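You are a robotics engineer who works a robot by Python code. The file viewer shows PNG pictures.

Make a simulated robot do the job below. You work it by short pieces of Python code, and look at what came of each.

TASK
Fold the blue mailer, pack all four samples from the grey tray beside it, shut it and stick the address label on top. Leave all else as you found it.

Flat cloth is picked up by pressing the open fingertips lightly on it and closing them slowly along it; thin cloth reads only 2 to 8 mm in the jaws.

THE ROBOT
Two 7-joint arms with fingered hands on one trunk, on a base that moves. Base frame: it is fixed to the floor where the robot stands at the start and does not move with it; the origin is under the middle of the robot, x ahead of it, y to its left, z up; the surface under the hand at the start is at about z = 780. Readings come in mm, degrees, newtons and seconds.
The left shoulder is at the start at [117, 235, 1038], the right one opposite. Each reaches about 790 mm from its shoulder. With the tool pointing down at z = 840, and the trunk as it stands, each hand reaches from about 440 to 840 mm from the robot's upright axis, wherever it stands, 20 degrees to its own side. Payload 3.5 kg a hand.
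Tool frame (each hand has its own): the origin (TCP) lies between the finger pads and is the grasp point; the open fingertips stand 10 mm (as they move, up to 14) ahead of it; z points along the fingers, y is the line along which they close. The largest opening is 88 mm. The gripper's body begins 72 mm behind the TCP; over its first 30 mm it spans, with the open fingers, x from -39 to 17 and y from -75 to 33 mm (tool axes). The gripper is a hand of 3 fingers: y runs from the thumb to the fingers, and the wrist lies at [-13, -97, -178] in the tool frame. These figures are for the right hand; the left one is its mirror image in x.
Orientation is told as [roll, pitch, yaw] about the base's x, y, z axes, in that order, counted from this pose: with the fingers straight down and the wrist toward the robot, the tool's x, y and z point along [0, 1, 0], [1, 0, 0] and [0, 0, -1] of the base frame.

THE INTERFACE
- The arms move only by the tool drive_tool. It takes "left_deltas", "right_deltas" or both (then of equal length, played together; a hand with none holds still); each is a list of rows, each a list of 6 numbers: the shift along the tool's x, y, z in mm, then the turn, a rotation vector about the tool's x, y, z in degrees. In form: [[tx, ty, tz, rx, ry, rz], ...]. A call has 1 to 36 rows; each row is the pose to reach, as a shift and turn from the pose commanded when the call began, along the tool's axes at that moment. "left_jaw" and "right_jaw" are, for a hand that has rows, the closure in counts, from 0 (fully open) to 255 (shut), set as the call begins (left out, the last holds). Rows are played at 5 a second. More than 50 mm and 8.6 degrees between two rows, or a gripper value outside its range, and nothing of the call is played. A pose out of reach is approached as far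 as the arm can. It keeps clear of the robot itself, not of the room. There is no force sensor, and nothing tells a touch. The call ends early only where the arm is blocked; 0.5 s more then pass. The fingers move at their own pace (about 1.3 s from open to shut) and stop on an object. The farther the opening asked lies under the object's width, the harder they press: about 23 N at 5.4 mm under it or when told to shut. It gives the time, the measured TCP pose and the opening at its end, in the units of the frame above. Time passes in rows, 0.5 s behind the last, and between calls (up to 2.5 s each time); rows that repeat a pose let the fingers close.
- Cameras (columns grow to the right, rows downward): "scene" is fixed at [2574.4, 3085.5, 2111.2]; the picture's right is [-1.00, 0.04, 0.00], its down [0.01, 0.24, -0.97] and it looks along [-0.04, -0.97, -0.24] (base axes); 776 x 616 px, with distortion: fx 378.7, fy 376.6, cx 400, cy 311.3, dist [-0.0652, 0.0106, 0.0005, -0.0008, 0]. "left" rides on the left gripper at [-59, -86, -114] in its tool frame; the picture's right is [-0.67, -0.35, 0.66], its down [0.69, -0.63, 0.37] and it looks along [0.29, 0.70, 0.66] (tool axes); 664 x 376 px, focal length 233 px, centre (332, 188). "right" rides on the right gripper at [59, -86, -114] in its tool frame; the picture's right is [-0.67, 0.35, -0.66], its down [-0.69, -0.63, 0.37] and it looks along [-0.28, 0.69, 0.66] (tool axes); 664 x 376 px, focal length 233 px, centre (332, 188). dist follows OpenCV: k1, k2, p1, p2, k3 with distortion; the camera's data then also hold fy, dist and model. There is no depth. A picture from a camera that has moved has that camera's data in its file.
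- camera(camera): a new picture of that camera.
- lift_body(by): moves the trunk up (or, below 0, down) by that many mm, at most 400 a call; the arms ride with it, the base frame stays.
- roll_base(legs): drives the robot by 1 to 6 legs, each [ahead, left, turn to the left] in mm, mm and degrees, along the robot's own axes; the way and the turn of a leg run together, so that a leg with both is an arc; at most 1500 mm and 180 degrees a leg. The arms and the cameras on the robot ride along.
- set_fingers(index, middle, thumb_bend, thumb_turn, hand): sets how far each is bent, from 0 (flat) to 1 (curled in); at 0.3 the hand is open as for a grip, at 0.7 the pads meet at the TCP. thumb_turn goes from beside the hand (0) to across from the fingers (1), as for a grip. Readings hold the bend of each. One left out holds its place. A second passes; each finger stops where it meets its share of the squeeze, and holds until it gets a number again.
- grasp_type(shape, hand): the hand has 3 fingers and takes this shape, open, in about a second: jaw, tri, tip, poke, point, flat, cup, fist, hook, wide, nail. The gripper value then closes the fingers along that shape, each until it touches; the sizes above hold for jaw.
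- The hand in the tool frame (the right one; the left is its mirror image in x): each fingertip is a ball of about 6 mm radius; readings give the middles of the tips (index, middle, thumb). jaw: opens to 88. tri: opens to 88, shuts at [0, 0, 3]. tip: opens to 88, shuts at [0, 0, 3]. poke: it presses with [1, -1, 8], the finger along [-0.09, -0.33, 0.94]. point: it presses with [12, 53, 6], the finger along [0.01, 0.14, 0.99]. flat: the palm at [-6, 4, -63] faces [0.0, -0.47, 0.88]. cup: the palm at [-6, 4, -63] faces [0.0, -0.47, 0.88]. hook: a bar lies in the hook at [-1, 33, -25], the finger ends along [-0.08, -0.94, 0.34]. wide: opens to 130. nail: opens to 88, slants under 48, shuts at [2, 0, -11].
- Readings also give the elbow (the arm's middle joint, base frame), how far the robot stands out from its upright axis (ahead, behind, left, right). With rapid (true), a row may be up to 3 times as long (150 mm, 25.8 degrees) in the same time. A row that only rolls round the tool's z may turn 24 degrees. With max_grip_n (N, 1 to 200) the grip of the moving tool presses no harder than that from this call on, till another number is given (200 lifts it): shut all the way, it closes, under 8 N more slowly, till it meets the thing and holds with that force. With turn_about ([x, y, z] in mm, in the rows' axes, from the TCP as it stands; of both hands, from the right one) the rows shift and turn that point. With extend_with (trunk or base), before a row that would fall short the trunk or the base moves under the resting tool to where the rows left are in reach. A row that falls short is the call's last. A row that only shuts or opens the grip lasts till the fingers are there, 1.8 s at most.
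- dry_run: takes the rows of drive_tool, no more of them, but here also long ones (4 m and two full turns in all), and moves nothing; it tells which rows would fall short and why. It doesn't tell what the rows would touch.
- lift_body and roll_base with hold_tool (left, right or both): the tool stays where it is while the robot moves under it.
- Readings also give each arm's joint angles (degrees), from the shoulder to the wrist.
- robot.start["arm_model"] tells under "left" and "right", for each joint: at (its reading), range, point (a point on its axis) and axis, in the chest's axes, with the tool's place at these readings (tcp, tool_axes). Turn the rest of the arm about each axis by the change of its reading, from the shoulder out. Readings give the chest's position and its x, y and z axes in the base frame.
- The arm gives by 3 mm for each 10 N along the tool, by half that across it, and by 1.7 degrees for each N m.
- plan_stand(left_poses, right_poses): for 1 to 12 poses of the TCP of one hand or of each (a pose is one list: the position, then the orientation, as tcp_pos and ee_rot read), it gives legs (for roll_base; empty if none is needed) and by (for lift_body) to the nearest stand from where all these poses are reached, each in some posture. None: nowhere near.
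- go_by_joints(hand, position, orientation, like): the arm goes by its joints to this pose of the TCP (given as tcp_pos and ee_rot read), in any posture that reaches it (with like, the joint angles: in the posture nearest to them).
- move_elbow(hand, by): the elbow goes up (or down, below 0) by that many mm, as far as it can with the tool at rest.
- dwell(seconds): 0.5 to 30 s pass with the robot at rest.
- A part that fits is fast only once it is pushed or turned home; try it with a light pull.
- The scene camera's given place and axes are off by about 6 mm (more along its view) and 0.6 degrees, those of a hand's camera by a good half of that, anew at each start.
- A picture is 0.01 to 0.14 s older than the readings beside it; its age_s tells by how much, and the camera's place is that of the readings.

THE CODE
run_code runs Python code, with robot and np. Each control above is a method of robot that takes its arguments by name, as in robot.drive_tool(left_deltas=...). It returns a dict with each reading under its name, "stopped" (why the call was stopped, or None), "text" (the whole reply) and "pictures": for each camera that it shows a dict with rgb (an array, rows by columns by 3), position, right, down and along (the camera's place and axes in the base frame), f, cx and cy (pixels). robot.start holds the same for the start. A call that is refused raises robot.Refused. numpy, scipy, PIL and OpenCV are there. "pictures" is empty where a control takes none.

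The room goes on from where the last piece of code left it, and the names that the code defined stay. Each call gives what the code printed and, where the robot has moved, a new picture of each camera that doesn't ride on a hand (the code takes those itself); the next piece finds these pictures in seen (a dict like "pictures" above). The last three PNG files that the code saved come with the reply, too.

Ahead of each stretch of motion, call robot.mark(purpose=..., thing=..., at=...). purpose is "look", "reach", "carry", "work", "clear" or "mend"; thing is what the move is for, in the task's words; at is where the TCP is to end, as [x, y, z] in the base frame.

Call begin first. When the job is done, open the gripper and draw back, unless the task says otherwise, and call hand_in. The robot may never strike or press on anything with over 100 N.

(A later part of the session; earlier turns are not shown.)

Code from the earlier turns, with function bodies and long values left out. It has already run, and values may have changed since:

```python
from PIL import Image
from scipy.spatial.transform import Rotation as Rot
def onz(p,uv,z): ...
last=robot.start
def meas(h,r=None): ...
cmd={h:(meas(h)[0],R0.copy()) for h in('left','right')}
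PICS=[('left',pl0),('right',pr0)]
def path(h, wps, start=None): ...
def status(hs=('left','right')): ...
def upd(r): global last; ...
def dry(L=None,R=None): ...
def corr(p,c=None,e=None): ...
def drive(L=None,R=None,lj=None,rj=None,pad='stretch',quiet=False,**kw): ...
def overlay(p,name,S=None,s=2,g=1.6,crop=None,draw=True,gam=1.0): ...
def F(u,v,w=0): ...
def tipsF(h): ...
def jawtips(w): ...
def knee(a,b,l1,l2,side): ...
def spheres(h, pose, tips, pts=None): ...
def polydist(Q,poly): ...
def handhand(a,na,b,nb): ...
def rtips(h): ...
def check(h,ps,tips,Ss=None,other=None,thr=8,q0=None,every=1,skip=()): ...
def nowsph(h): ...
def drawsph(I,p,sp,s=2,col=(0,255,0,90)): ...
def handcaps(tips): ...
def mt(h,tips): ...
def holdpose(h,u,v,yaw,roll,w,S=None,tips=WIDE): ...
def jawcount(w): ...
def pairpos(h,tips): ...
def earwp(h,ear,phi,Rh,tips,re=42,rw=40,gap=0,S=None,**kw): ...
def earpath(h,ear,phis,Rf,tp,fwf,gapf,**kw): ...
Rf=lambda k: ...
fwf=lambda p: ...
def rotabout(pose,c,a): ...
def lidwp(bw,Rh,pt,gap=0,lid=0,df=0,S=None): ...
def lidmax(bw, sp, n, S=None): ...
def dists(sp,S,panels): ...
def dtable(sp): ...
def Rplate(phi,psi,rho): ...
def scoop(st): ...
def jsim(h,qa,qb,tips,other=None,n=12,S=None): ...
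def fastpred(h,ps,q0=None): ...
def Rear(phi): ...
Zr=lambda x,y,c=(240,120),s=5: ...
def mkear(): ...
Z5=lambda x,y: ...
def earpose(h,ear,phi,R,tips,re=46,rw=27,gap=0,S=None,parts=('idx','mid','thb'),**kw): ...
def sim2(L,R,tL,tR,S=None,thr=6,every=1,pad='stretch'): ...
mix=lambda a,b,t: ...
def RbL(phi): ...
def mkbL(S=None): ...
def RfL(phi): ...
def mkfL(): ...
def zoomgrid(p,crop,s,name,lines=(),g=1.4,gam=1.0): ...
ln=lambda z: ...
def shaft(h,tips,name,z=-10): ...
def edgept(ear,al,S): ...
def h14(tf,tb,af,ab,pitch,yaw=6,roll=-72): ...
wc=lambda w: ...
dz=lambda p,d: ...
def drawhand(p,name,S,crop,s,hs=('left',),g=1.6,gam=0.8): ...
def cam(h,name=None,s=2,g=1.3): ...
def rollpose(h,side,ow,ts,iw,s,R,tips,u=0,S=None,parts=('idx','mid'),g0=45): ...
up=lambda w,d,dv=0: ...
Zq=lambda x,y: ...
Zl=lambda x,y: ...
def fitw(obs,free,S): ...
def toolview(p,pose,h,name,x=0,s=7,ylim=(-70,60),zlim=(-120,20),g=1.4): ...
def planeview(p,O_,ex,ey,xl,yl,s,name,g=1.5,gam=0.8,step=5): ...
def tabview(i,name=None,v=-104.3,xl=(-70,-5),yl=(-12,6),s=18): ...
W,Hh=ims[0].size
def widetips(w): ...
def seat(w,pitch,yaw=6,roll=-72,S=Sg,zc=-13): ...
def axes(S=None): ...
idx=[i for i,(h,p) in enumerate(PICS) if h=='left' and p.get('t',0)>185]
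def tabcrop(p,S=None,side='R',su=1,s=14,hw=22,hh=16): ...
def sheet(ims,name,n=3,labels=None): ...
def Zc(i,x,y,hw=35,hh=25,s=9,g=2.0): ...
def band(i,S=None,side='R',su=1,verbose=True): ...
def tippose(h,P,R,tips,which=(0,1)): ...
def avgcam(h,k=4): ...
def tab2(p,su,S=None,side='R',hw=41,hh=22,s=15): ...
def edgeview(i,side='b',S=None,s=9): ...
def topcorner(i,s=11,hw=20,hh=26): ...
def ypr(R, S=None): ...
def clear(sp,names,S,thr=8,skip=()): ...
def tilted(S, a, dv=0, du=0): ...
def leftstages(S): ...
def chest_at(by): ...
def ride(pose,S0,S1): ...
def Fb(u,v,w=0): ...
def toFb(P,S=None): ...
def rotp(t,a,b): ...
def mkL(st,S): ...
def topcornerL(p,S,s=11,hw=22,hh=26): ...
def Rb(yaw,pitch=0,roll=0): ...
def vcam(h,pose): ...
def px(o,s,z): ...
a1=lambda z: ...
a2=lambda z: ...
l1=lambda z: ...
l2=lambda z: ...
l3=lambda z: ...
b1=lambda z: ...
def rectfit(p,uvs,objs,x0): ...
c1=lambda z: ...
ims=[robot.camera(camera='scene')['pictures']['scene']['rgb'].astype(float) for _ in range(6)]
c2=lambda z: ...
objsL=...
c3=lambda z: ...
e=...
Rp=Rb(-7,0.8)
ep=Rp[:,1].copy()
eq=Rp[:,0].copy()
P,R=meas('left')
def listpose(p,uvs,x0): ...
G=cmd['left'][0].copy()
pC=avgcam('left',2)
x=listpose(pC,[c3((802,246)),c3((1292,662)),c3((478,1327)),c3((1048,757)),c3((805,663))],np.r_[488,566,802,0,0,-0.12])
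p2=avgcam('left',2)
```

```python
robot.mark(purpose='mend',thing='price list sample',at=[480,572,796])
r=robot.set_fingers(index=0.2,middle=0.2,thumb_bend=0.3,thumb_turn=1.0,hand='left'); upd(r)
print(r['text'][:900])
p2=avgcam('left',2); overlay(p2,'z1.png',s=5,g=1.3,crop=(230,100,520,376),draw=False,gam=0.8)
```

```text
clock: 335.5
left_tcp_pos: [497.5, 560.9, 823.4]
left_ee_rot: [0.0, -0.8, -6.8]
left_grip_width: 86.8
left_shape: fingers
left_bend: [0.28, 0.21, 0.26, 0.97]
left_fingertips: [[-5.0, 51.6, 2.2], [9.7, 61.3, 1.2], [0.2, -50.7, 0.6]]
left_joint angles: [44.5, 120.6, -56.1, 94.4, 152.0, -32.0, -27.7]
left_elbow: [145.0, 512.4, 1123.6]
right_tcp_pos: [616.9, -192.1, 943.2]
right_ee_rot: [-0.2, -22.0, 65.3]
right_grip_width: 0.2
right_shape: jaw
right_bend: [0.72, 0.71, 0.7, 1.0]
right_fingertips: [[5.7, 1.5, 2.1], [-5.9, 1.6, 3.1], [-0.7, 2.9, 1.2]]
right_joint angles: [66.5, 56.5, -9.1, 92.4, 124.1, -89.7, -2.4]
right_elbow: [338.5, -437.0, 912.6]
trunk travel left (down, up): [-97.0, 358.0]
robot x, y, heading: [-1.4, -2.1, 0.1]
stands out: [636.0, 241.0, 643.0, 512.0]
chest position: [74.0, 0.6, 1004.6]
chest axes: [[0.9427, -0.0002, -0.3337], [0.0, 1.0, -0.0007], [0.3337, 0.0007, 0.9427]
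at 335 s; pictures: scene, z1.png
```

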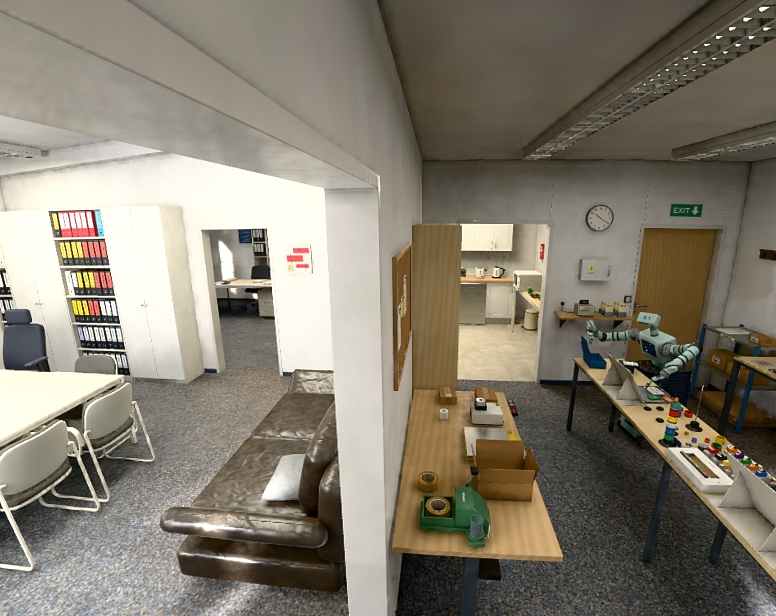

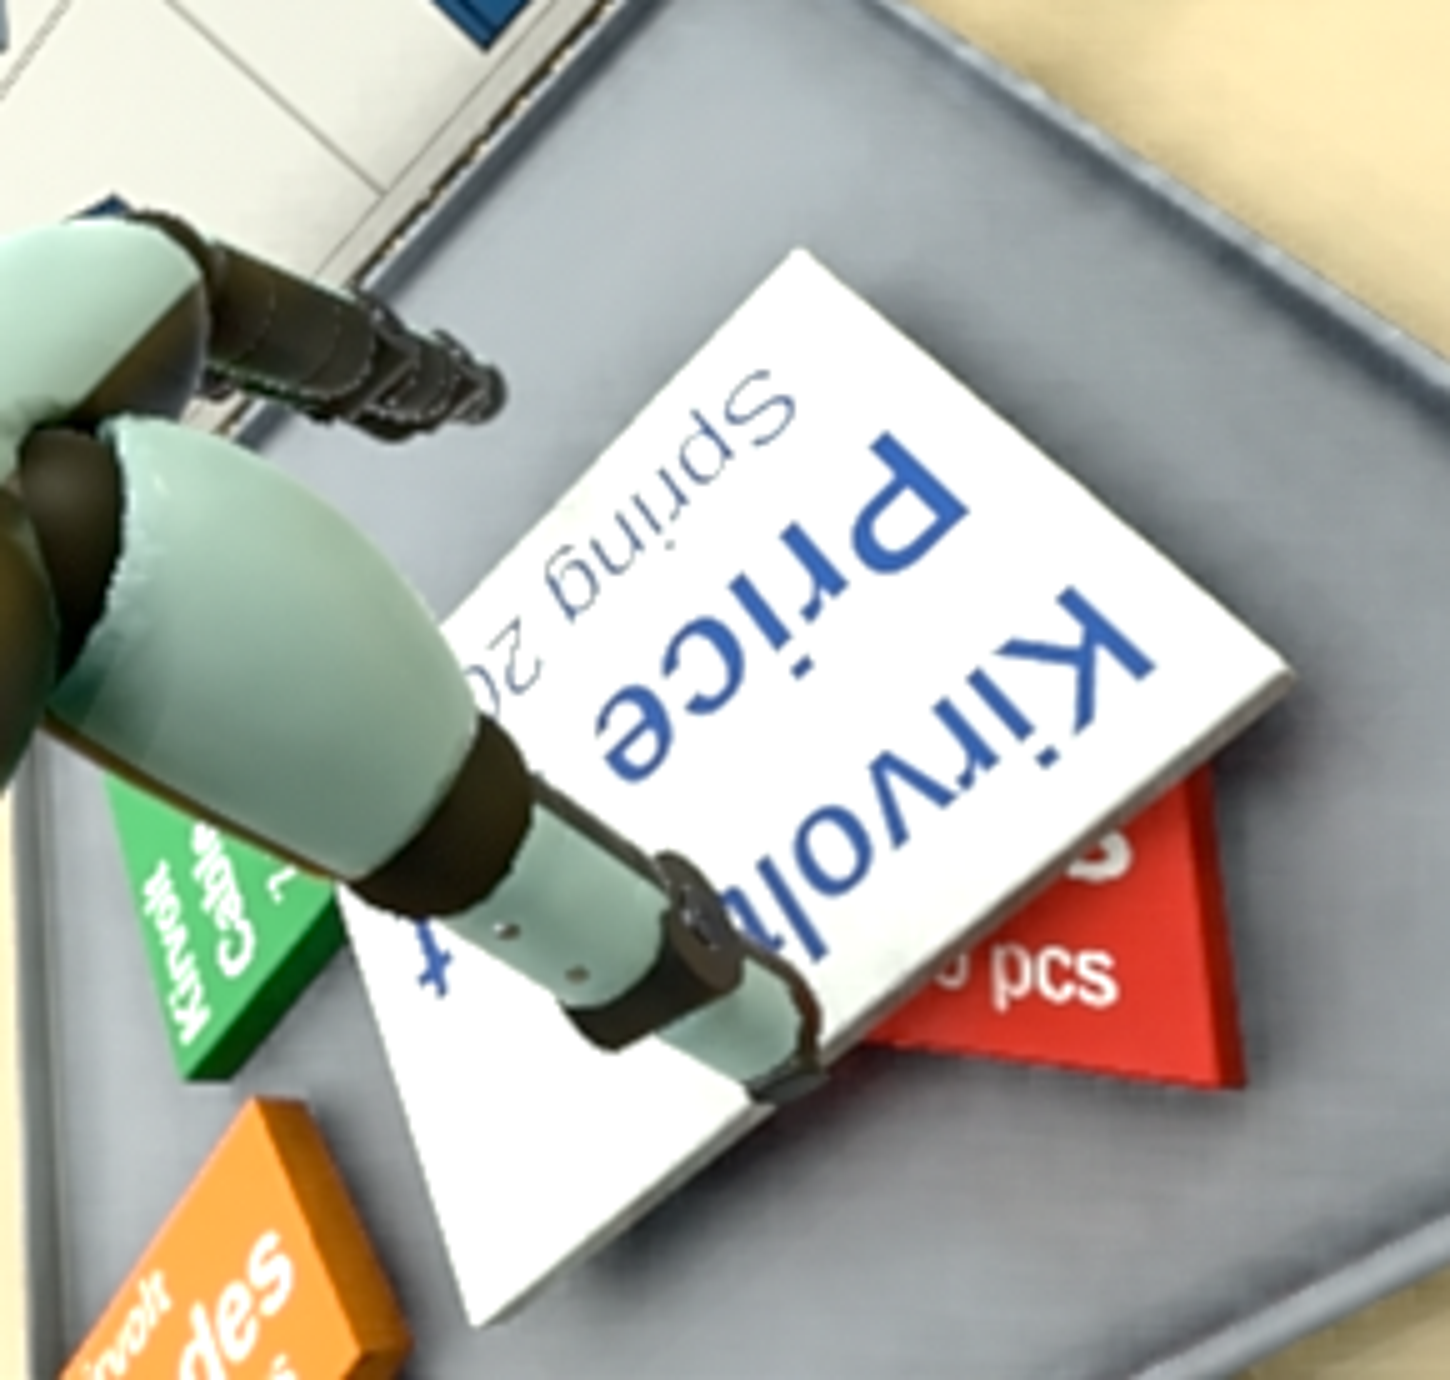

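```python
p2=avgcam('left',2); print(last['clock'],last['left_grip_width'],last['left_fingertips'],last['left_bend'])
overlay(p2,'z1.png',s=14,g=2.2,crop=(255,130,345,200),draw=False,gam=0.6)
```

```text
335.5 86.8 [[-5.0, 51.6, 2.2], [9.7, 61.3, 1.2], [0.2, -50.7, 0.6]] [0.28, 0.21, 0.26, 0.97]
at 335 s; pictures: z1.png
```

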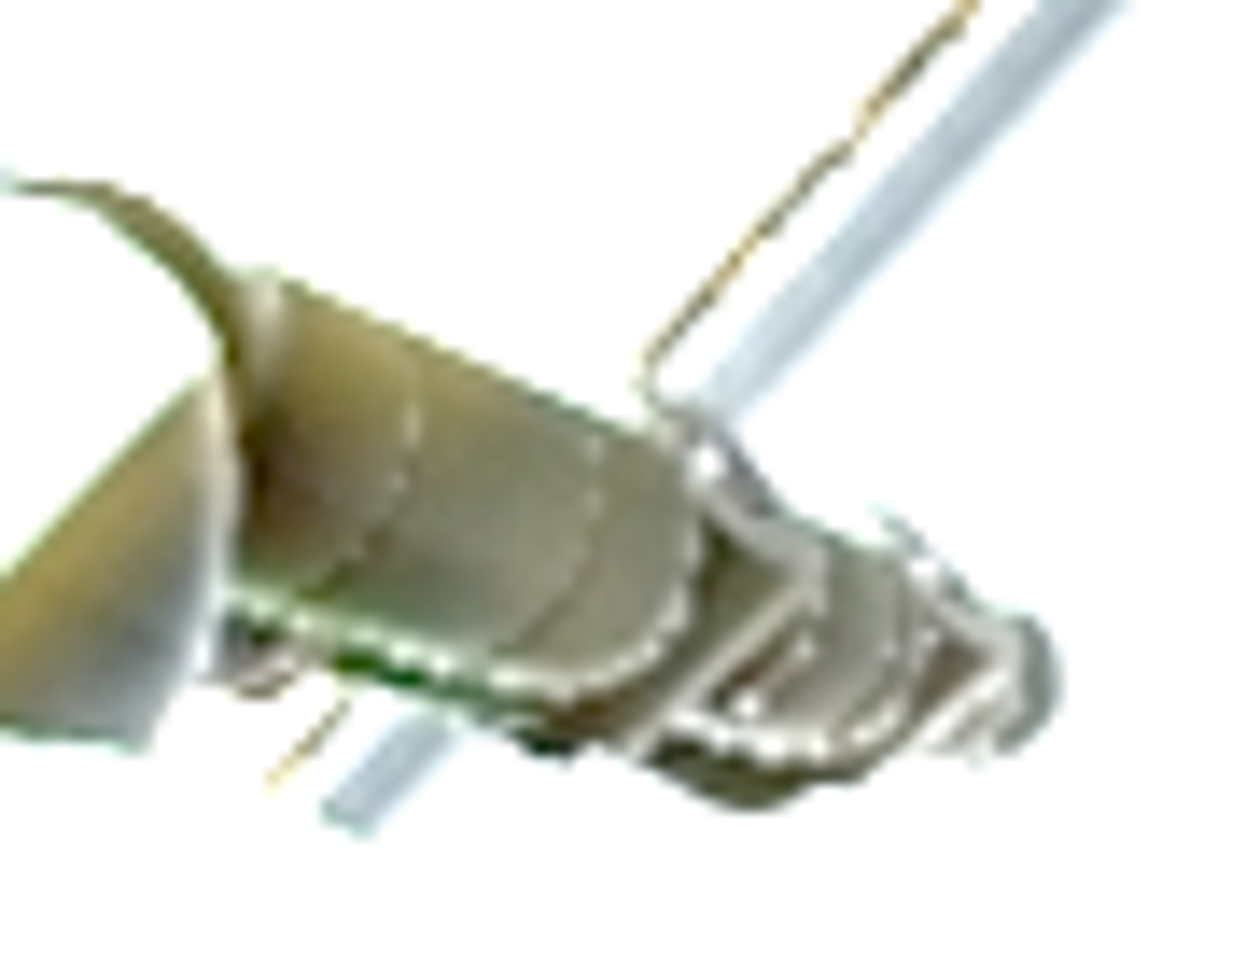

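```python
qc=corr(p2)
e1,e2=onz(qc,c3((868,1040)),794.5),onz(qc,c3((1218,1086)),794.5); print(e1.round(1),e2.round(1))
cl=x[:3].copy(); cl[0]-=0.7
Rp=Rb(-4.5,1.0); ep=Rp[:,1].copy(); ep[2]=0; eq=Rp[:,0].copy()
G=cl-6.5*ep+1.5*eq; G[2]=796.3
th=G-51.5*ep; d=(e1-e2)/np.linalg.norm(e1-e2); print('thumb-pack',np.cross(d,th-e2)[2], G, th)
robot.mark(purpose='reach',thing='price list sample',at=G.round().tolist())
dry(L=[(G+[0,0,20],Rp),(G,Rp)])
drive(L=path('left',[(G+[0,0,24],Rp,6),(G+[0,0,16],Rp,8)]),lj=wc(114),max_grip_n=200)
print(last['left_shape'],last['left_fingertips'],last['left_bend'])
P,R=meas('left'); Rl=Rot.from_rotvec(x[3:]).as_matrix(); print([(Rl.T@(P+R@np.array(t)-x[:3])).round(1) for t in last['left_fingertips']])
p2=avgcam('left',2); overlay(p2,'z1.png',s=5,g=1.3,crop=(230,100,520,376),draw=False,gam=0.8)
```

```text
[445.9 568.7 794.5] [421.6 541.6 794.5]
thumb-pack 11.911184151236556 [484.63785589 568.41290083 796.3       ] [433.30443272 572.45292885 796.3       ]
every row is in reach
left fingertips at the last pose, as now bent (base frame): [[534.0, 557.0, 794.0], [546.0, 571.0, 795.0], [433.0, 571.0, 793.0]]
{"left joints allow a turn about the tool's z of": [20.0, -10.0]}
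t 336.8
left B [-268.   468.4   30.2] err(B) [-0.8 -0.4 -0.1] aerr [0.1 0.3 0.1] w 107.4 tips [[-206.1, 467.6, 34.1], [-205.4, 481.6, 35.3], [-330.8, 464.4, 35.4]] q [49.0, 122.0, -63.0, 97.0, 151.0, -28.0, -28.0] elb [140.0, 510.0, 1126.0]
wide [[-4.6, 61.8, -3.2], [9.3, 63.4, -4.3], [0.0, -62.9, -6.0]] [0.18, 0.21, 0.0, 1.0]
[array([53.6, -3.9, 15.8]), array([55.2,  9.9, 17.2]), array([-71.1,   1.2,  16. ])]
at 337 s; pictures: scene, z1.png
```

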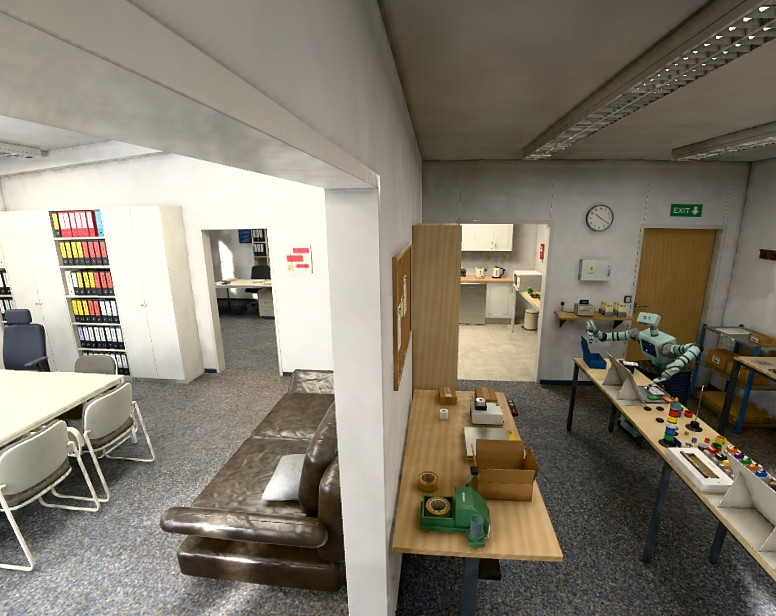

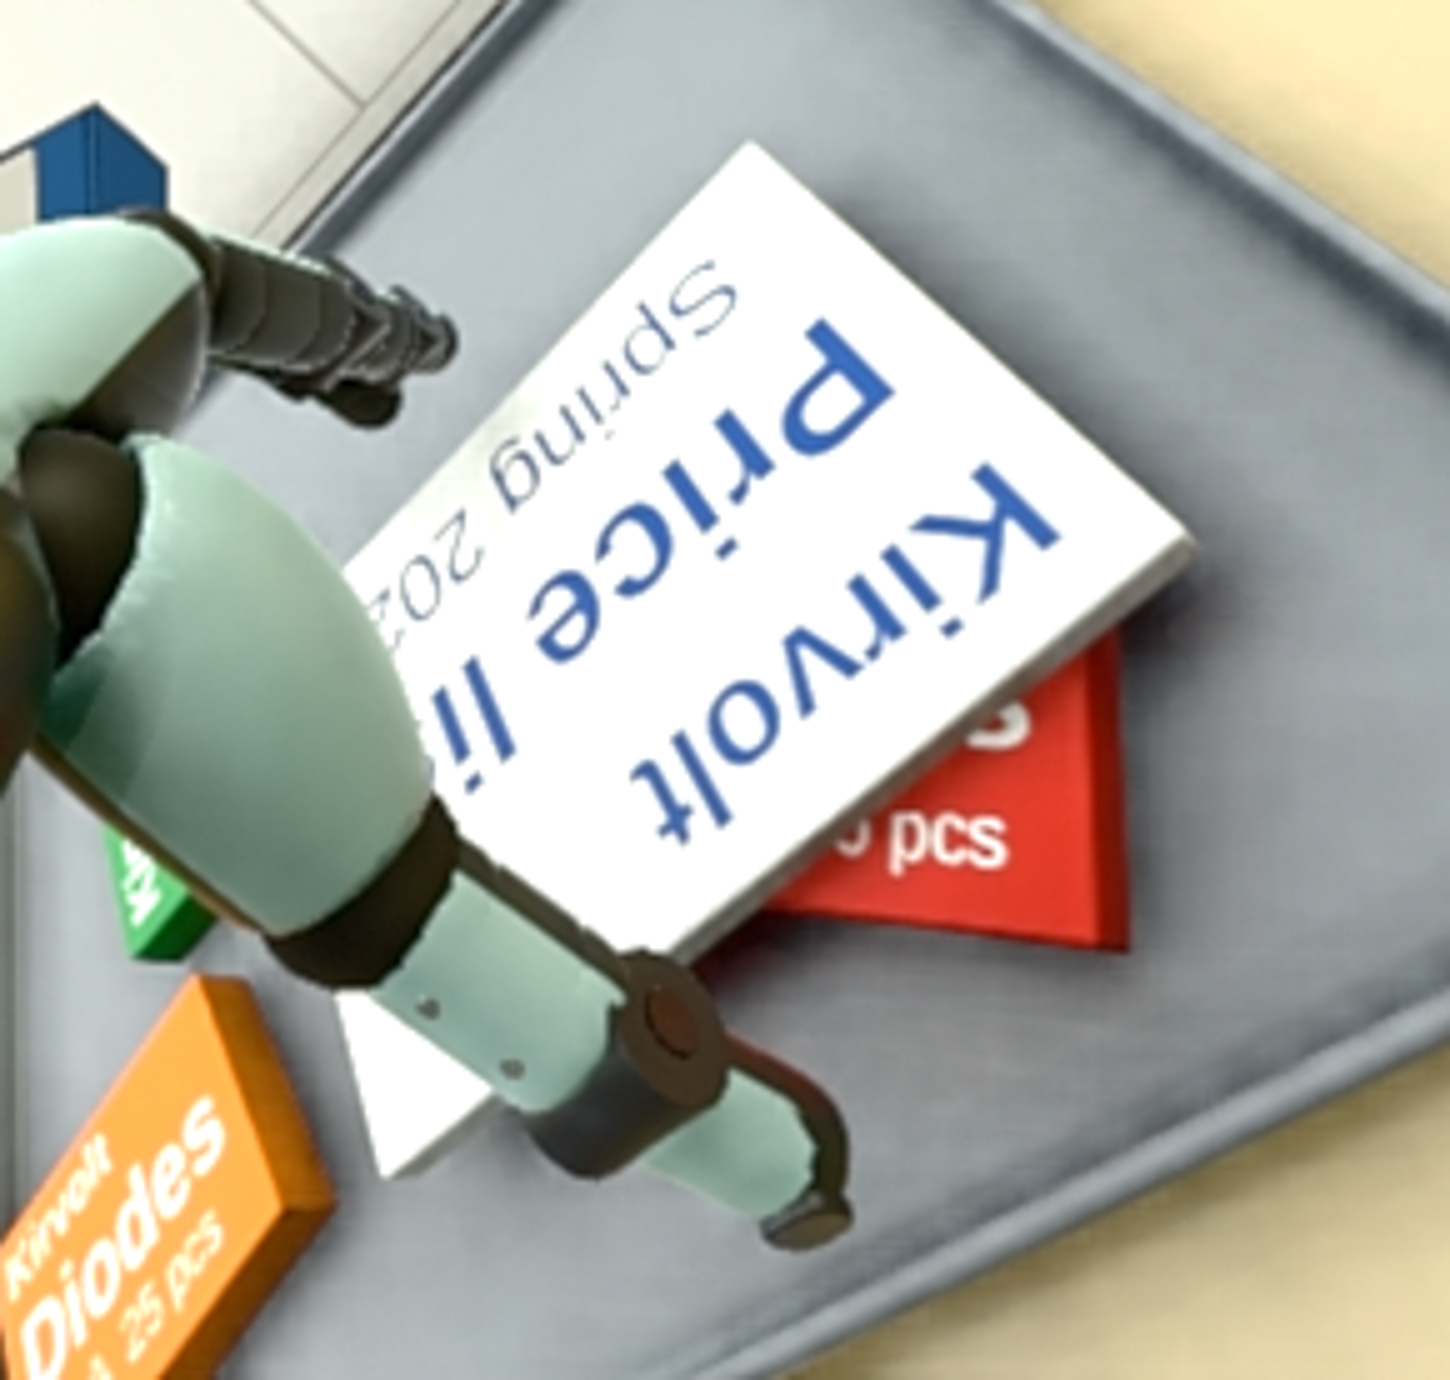

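```python
drive(L=path('left',[(G,Rp,8)]),quiet=True)
drive(L=[(G,Rp)],lj=wc(70),max_grip_n=8)
pC=avgcam('left',2); print(last['left_fingertips'],last['left_bend'])
P,R=meas('left'); print([(P+R@np.array(t)).round(1) for t in last['left_fingertips']])
overlay(pC,'z1.png',s=5,g=1.3,crop=(230,100,520,376),draw=False,gam=0.8)
```

```text
{"left joints allow a turn about the tool's z of": [10.0, 0.0]}
{"left joints allow a turn about the tool's z of": [10.0, 0.0]}
t 341.5
left B [-267.5  467.3   16.2] err(B) [-0.3 -1.5  1.9] aerr [0.2 0.3 0.2] w 86.4 tips [[-219.3, 465.8, 13.2], [-218.4, 479.1, 13.6], [-323.1, 464.4, 16.4]] q [48.0, 120.0, -64.0, 97.0, 150.0, -26.0, -29.0] elb [144.0, 513.0, 1119.0]
[[-4.6, 48.0, 3.6], [8.6, 49.8, 3.2], [0.7, -55.6, -0.9]] [0.31, 0.31, 0.21, 0.97]
[array([531.7, 558.8, 795.2]), array([534.4, 571.9, 795.6]), array([428.7, 571.9, 798.4])]
at 342 s; pictures: scene, z1.png
```

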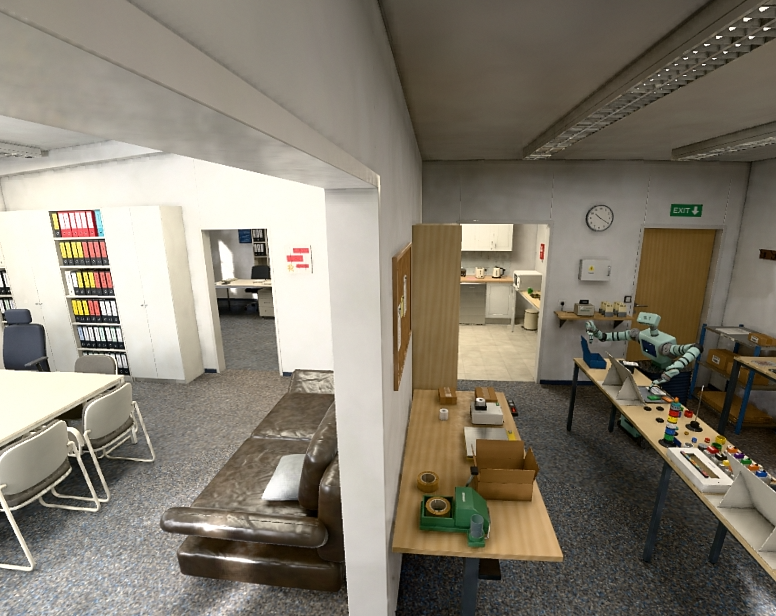

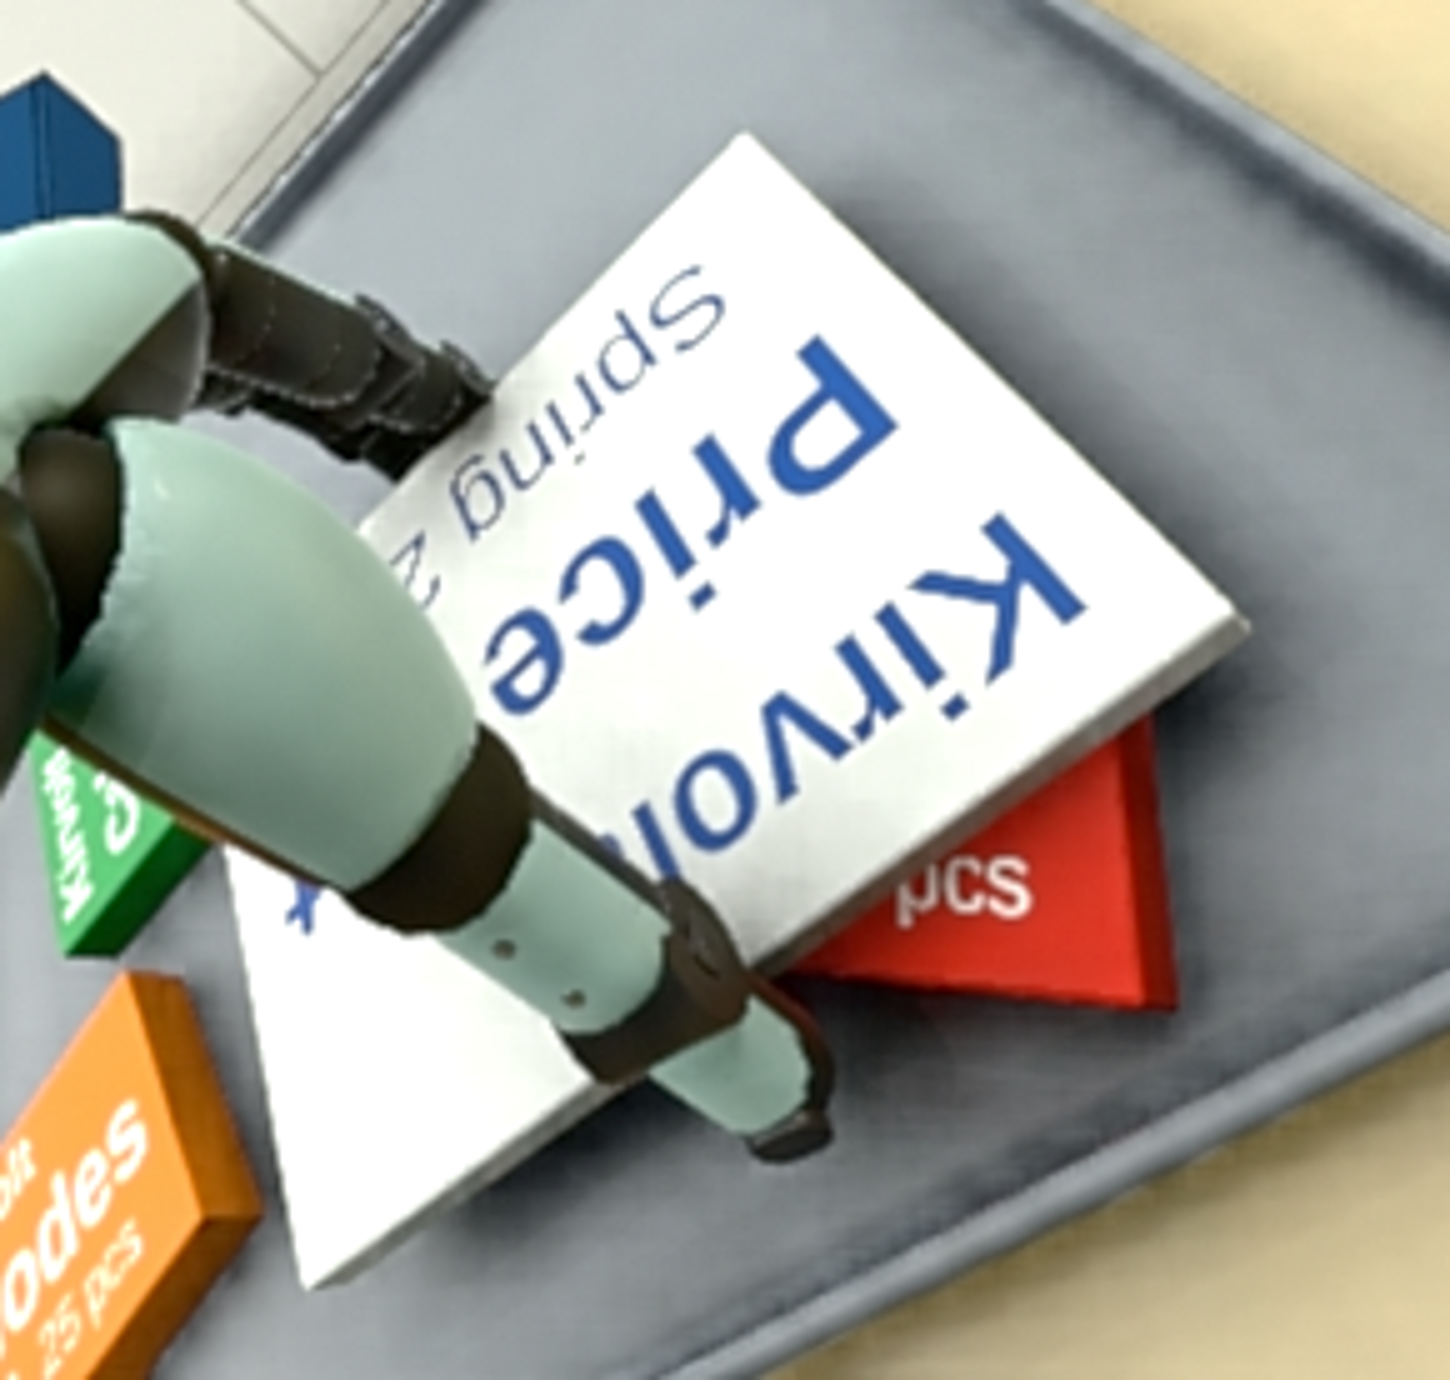

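```python
def toolview(p,xp,name=None,yl=(-80,80),zl=(-75,20),s=9,g=1.8,gam=0.65):
    P,R=p['tcp']; return planeview(p,P+R[:,0]*xp,R[:,1],R[:,2],yl,zl,s,name,g=g,gam=gam,step=10)
for i in range(len(PICS)-16,len(PICS)): print(i,PICS[i][0],PICS[i][1]['t'])
idx={t:[i for i in range(len(PICS)) if PICS[i][0]=='left' and abs(PICS[i][1]['t']-t)<0.06][0] for t in (308.6,310.0,315.2,318.7,330.4,332.8,334.1,341.5,302.9)}
ims=[toolview(PICS[idx[t]][1],-10,yl=(5,80),zl=(-75,15),s=6) for t in (310.0,341.5,315.2,318.7,330.4,302.9)]
W=Image.new('RGB',(450*3,540*2))
for k,I in enumerate(ims): W.paste(I,((k%3)*450,(k//3)*540))
W.save('f.png')
ims=[toolview(PICS[idx[t]][1],-8,yl=(-75,0),zl=(-75,15),s=6,g=1.3,gam=0.8) for t in (310.0,341.5,315.2,318.7,330.4,302.9)]
W=Image.new('RGB',(450*3,540*2))
for k,I in enumerate(ims): W.paste(I,((k%3)*450,(k//3)*540))
W.save('t.png')
```

```text
225 left 318.7
226 left 321.9
227 left 323.2
228 left 326.5
229 left 327.2
230 left 329.2
231 left 329.2
232 right 329.2
233 left 330.4
234 left 332.8
235 left 334.1
236 left 334.1
237 left 335.5
238 left 335.5
239 left 336.8
240 left 341.5
Traceback (most recent call last):
  File "code252", line 4, in <module>
    idx={t:[i for i in range(len(PICS)) if PICS[i][0]=='left' and abs(PICS[i][1]['t']-t)<0.06][0] for t in (308.6,310.0,315.2,318.7,330.4,332.8,334.1,341.5,302.9)}
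                                                                      ~~~~~~~~~~^^^^^
KeyError: 't'
at 342 s; pictures: none, as the robot has not moved
```

```python
II=[221,240,222,225,233,217]
for nm,xp,yl,g,gam in (('f.png',-10,(5,80),1.8,0.65),('t.png',-8,(-75,0),1.3,0.8)):
    ims=[toolview(PICS[i][1],xp,yl=yl,zl=(-75,15),s=6,g=g,gam=gam) for i in II]
    W=Image.new('RGB',(450*3,540*2))
    for k,I in enumerate(ims): W.paste(I,((k%3)*450,(k//3)*540))
    W.save(nm)
```

```text
at 342 s; pictures: f.png, t.png
```

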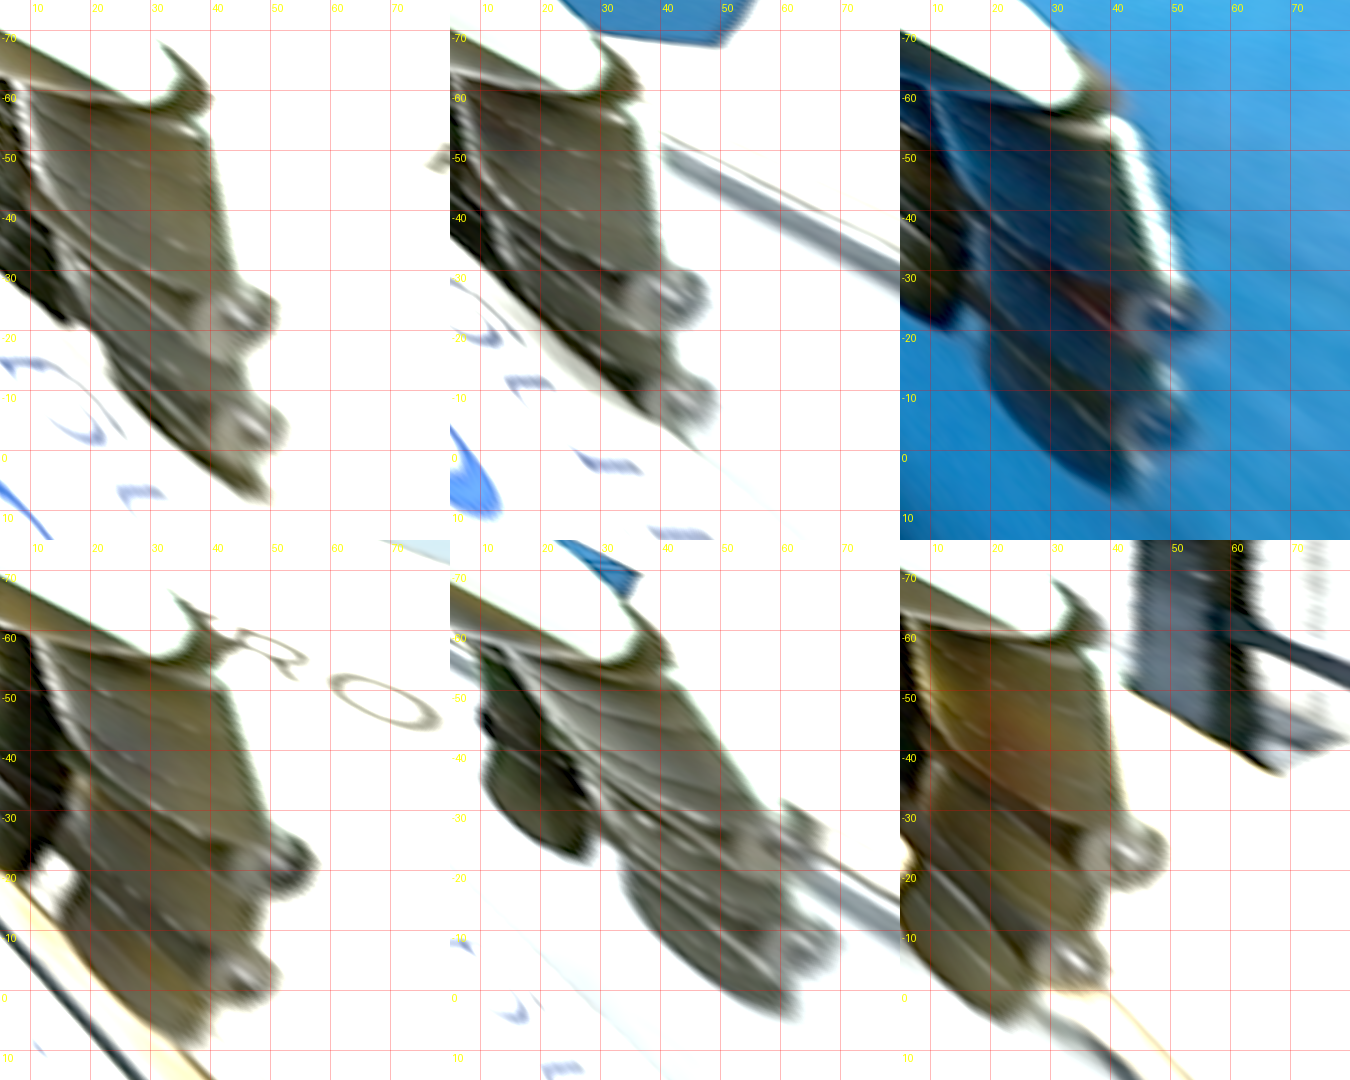

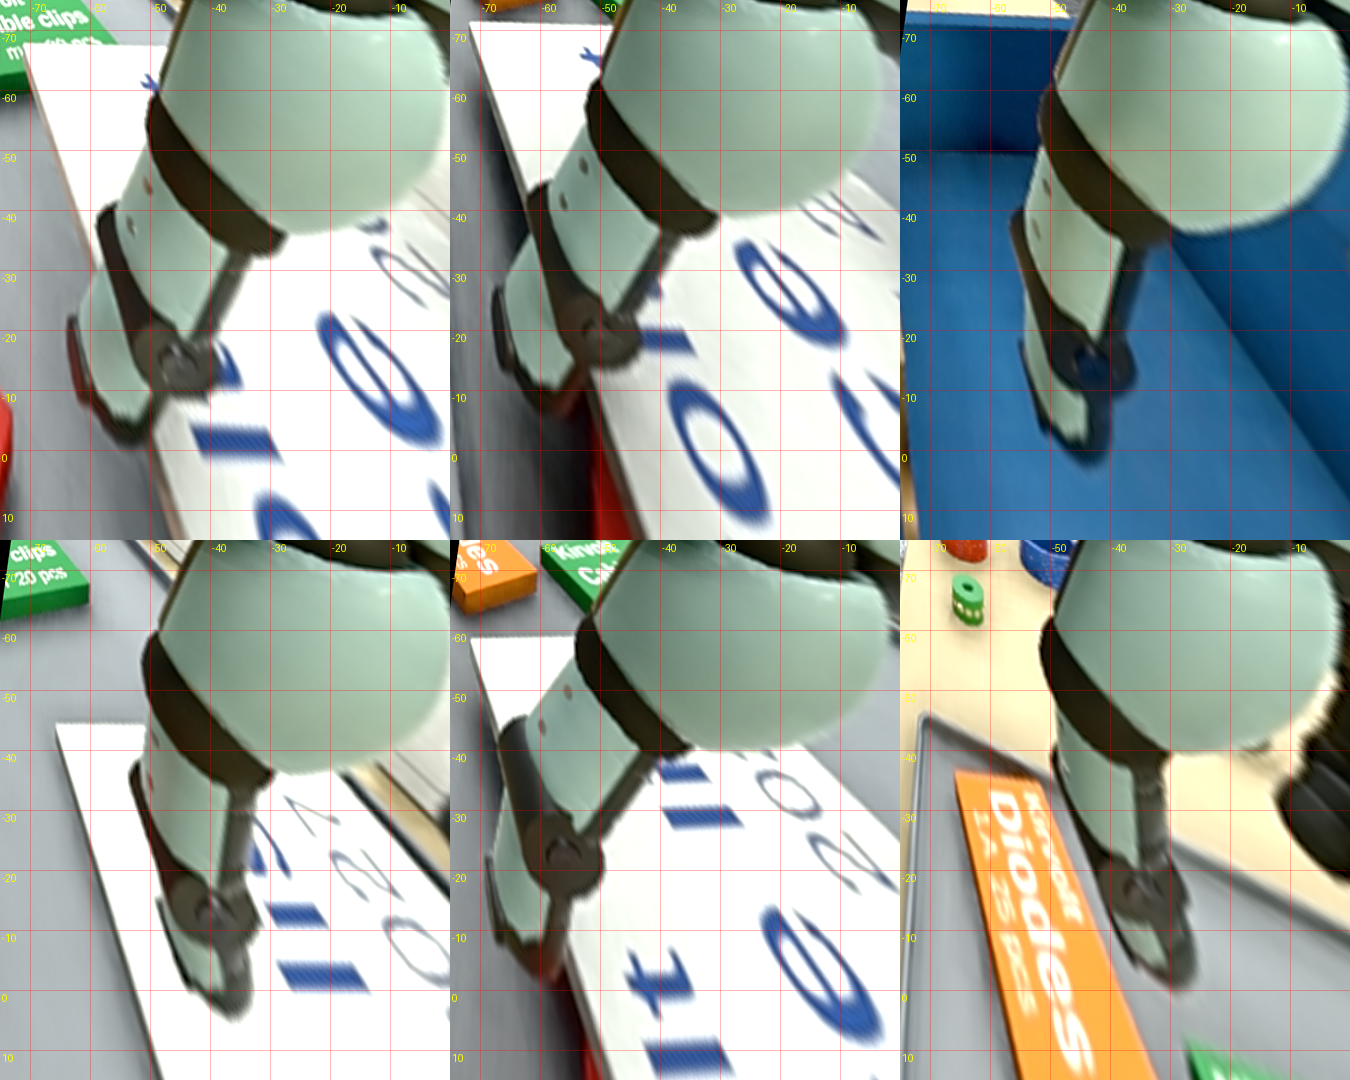

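```python
x=listpose(pC,[c3((745,128)),c3((1238,606)),c3((308,1292)),c3((957,707)),c3((703,598))],np.r_[486,566,801,0,0,-0.1])
cl=x[:3].copy(); hd=np.degrees(x[5])
Rp=Rb(hd,-1.5); ep=Rp[:,1].copy(); ep[2]=0; eq=Rp[:,0].copy()
G=cl-7.0*ep+1.0*eq; G[2]=796.0; print(G,cmd['left'][0])
robot.mark(purpose='mend',thing='price list sample',at=G.round().tolist())
c=cmd['left']
drive(L=[c,((c[0]+G)/2+[0,0,1],Rp),(G,Rp)],lj=wc(106),max_grip_n=4)
print(last['left_shape'],last['left_fingertips'],last['left_bend'])
P,R=meas('left'); Rl=Rot.from_rotvec(x[3:]).as_matrix(); print([(Rl.T@(P+R@np.array(t)-x[:3])).round(1) for t in last['left_fingertips']])
p2=avgcam('left',2); overlay(p2,'z1.png',s=5,g=1.3,crop=(230,100,520,376),draw=False,gam=0.8)
toolview(p2,-10,'f.png',s=7)
```

```text
list [480.8 569.7 801.9] [-0.7  0.3 -5.6] 0.3 in tool [ 2.5 -3.4 -3.7] tips in list [array([51.7, -5.8, -6.5]), array([53.2,  7.4, -5.9]), array([-52.1,  -2.9,  -3.8])]
[473.95587546 571.3863862  796.        ] [484.63785589 568.41290083 796.3       ]
{"left joints allow a turn about the tool's z of": [20.0, -10.0]}
t 343.5
left B [-279.6  468.9   13.1] err(B) [-1.4 -1.4 -0.9] aerr [0.  0.3 0.1] w 108.0 tips [[-220.3, 466.0, 14.8], [-221.6, 480.4, 13.2], [-339.2, 466.6, 18.2]] q [48.0, 121.0, -65.0, 96.0, 152.0, -29.0, -30.0] elb [142.0, 512.0, 1120.0]
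wide [[-5.4, 59.0, -3.6], [9.0, 58.4, -1.9], [0.3, -59.8, -3.2]] [0.24, 0.24, 0.0, 1.0]
[array([50.7, -5.6, -4.8]), array([50. ,  8.8, -6.4]), array([-68.1,  -0.1,  -2.1])]
at 344 s; pictures: scene, z1.png, f.png
```

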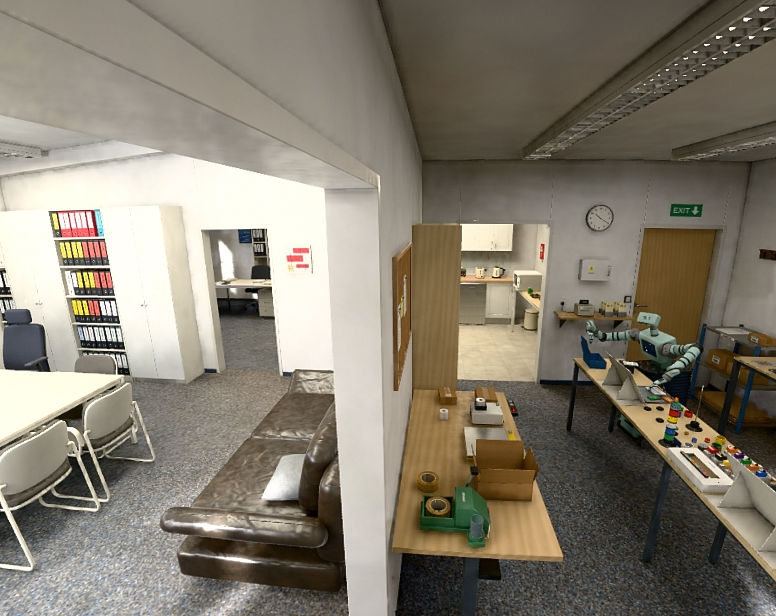

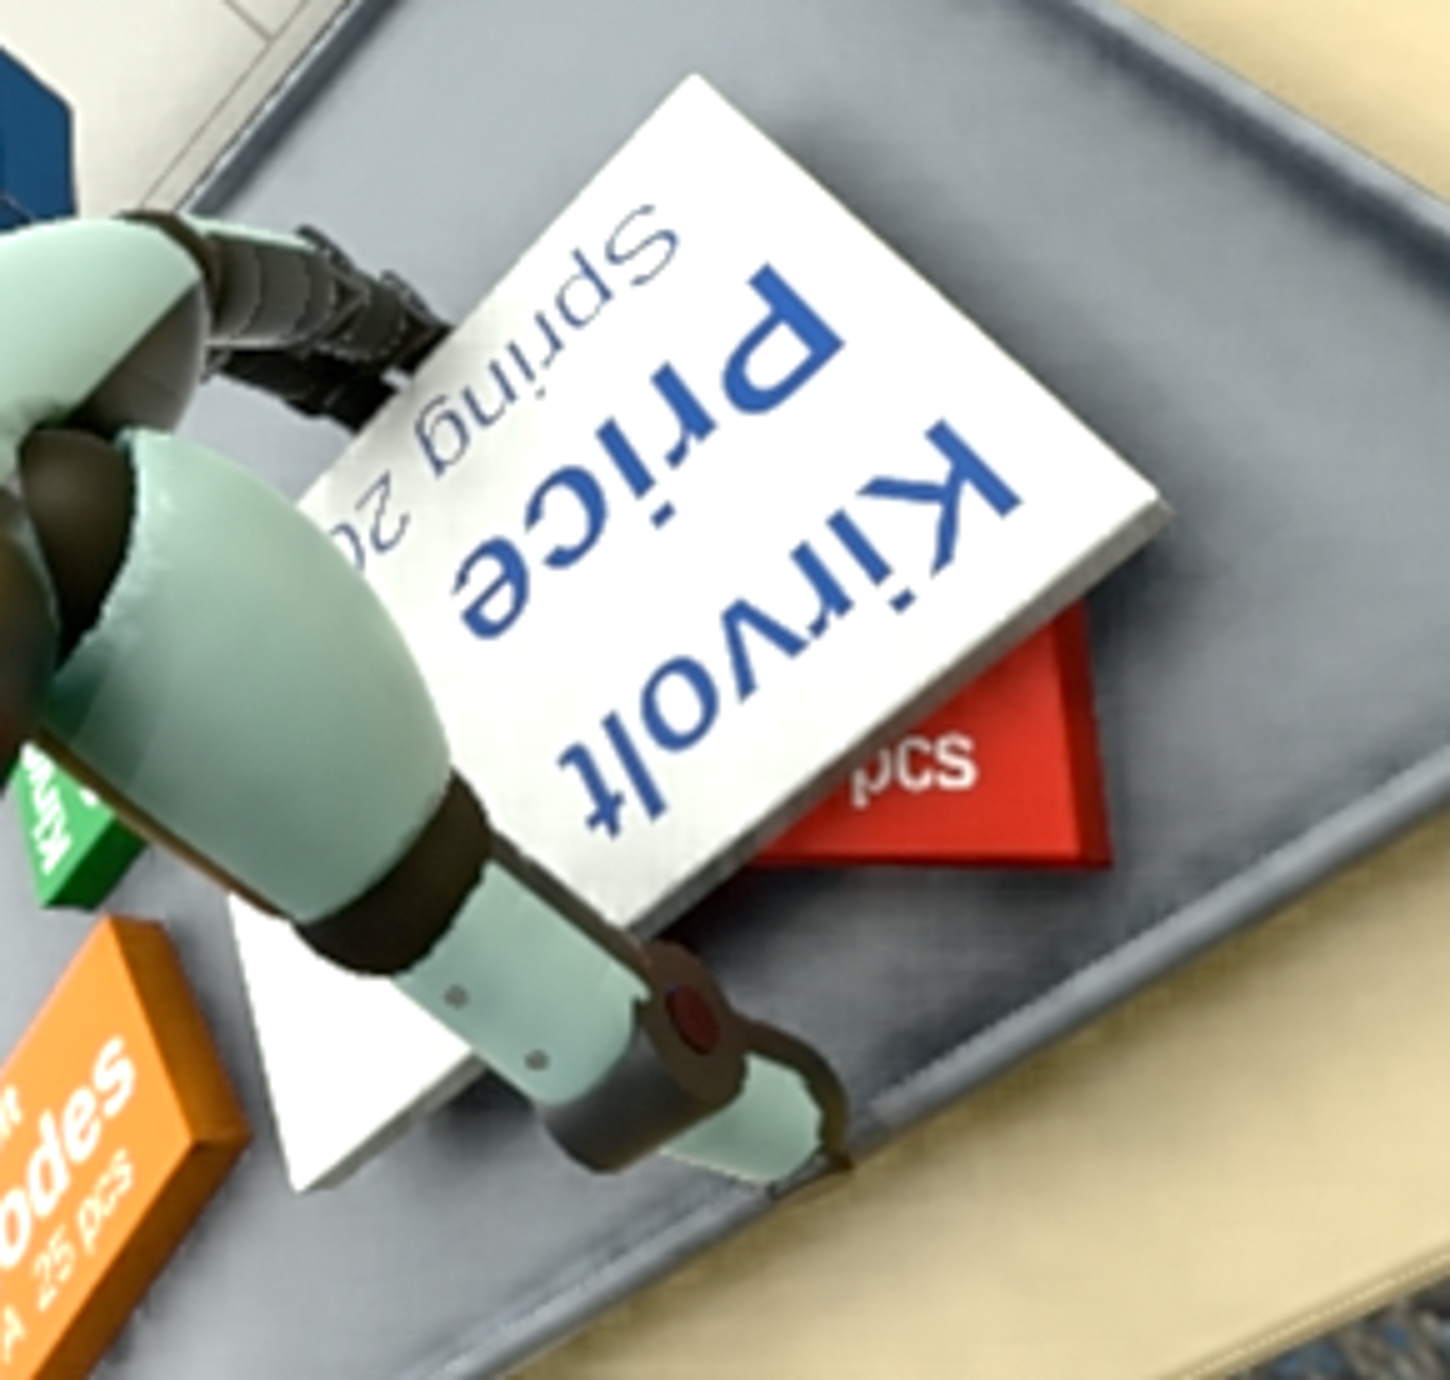

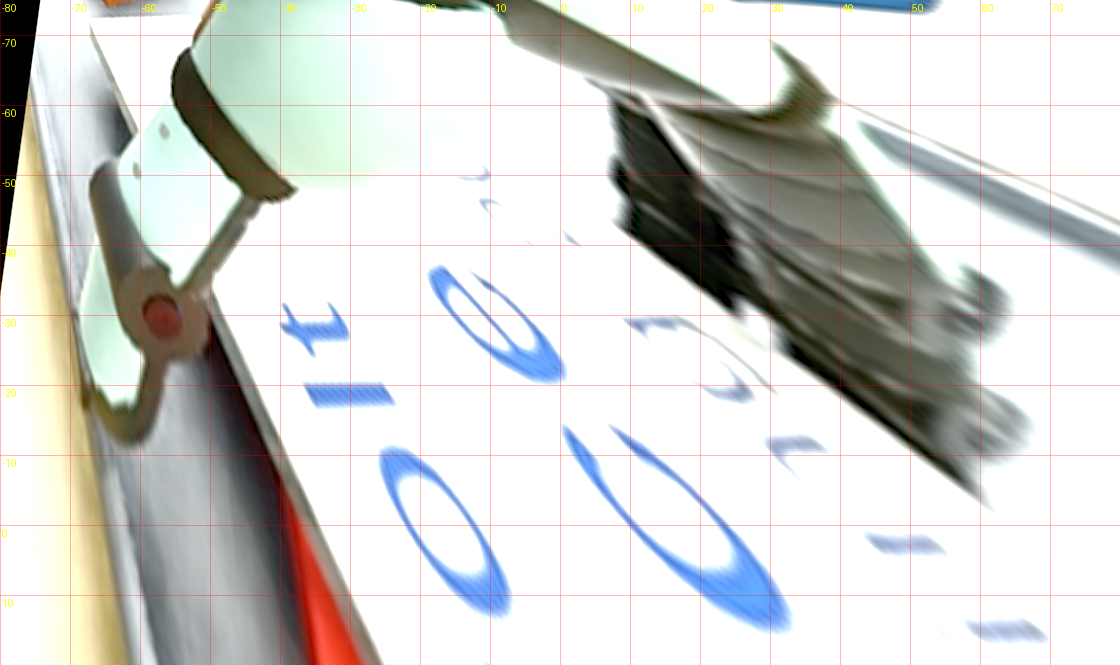

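```python
r=robot.set_fingers(thumb_bend=0.45,hand='left'); upd(r); status(['left'])
print(last['left_shape'],last['left_fingertips'],last['left_bend'])
pC=avgcam('left',2); overlay(pC,'z1.png',s=5,g=1.3,crop=(230,100,520,376),draw=False,gam=0.8)
toolview(pC,-8,'f.png',s=7,g=1.4,gam=0.75)
```

```text
left B [-279.5  468.7   13.1] err(B) [-1.3 -1.6 -0.9] aerr [0.1 0.2 0.1] w 99.4 tips [[-220.3, 465.8, 14.9], [-221.6, 480.2, 13.3], [-334.1, 467.2, 15.6]] q [48.0, 121.0, -64.0, 96.0, 152.0, -30.0, -30.0] elb [142.0, 515.0, 1123.0]
fingers [[-5.4, 59.0, -3.6], [9.0, 58.4, -1.9], [0.9, -54.6, -0.9]] [0.24, 0.24, 0.08, 1.0]
at 345 s; pictures: scene, z1.png, f.png
```

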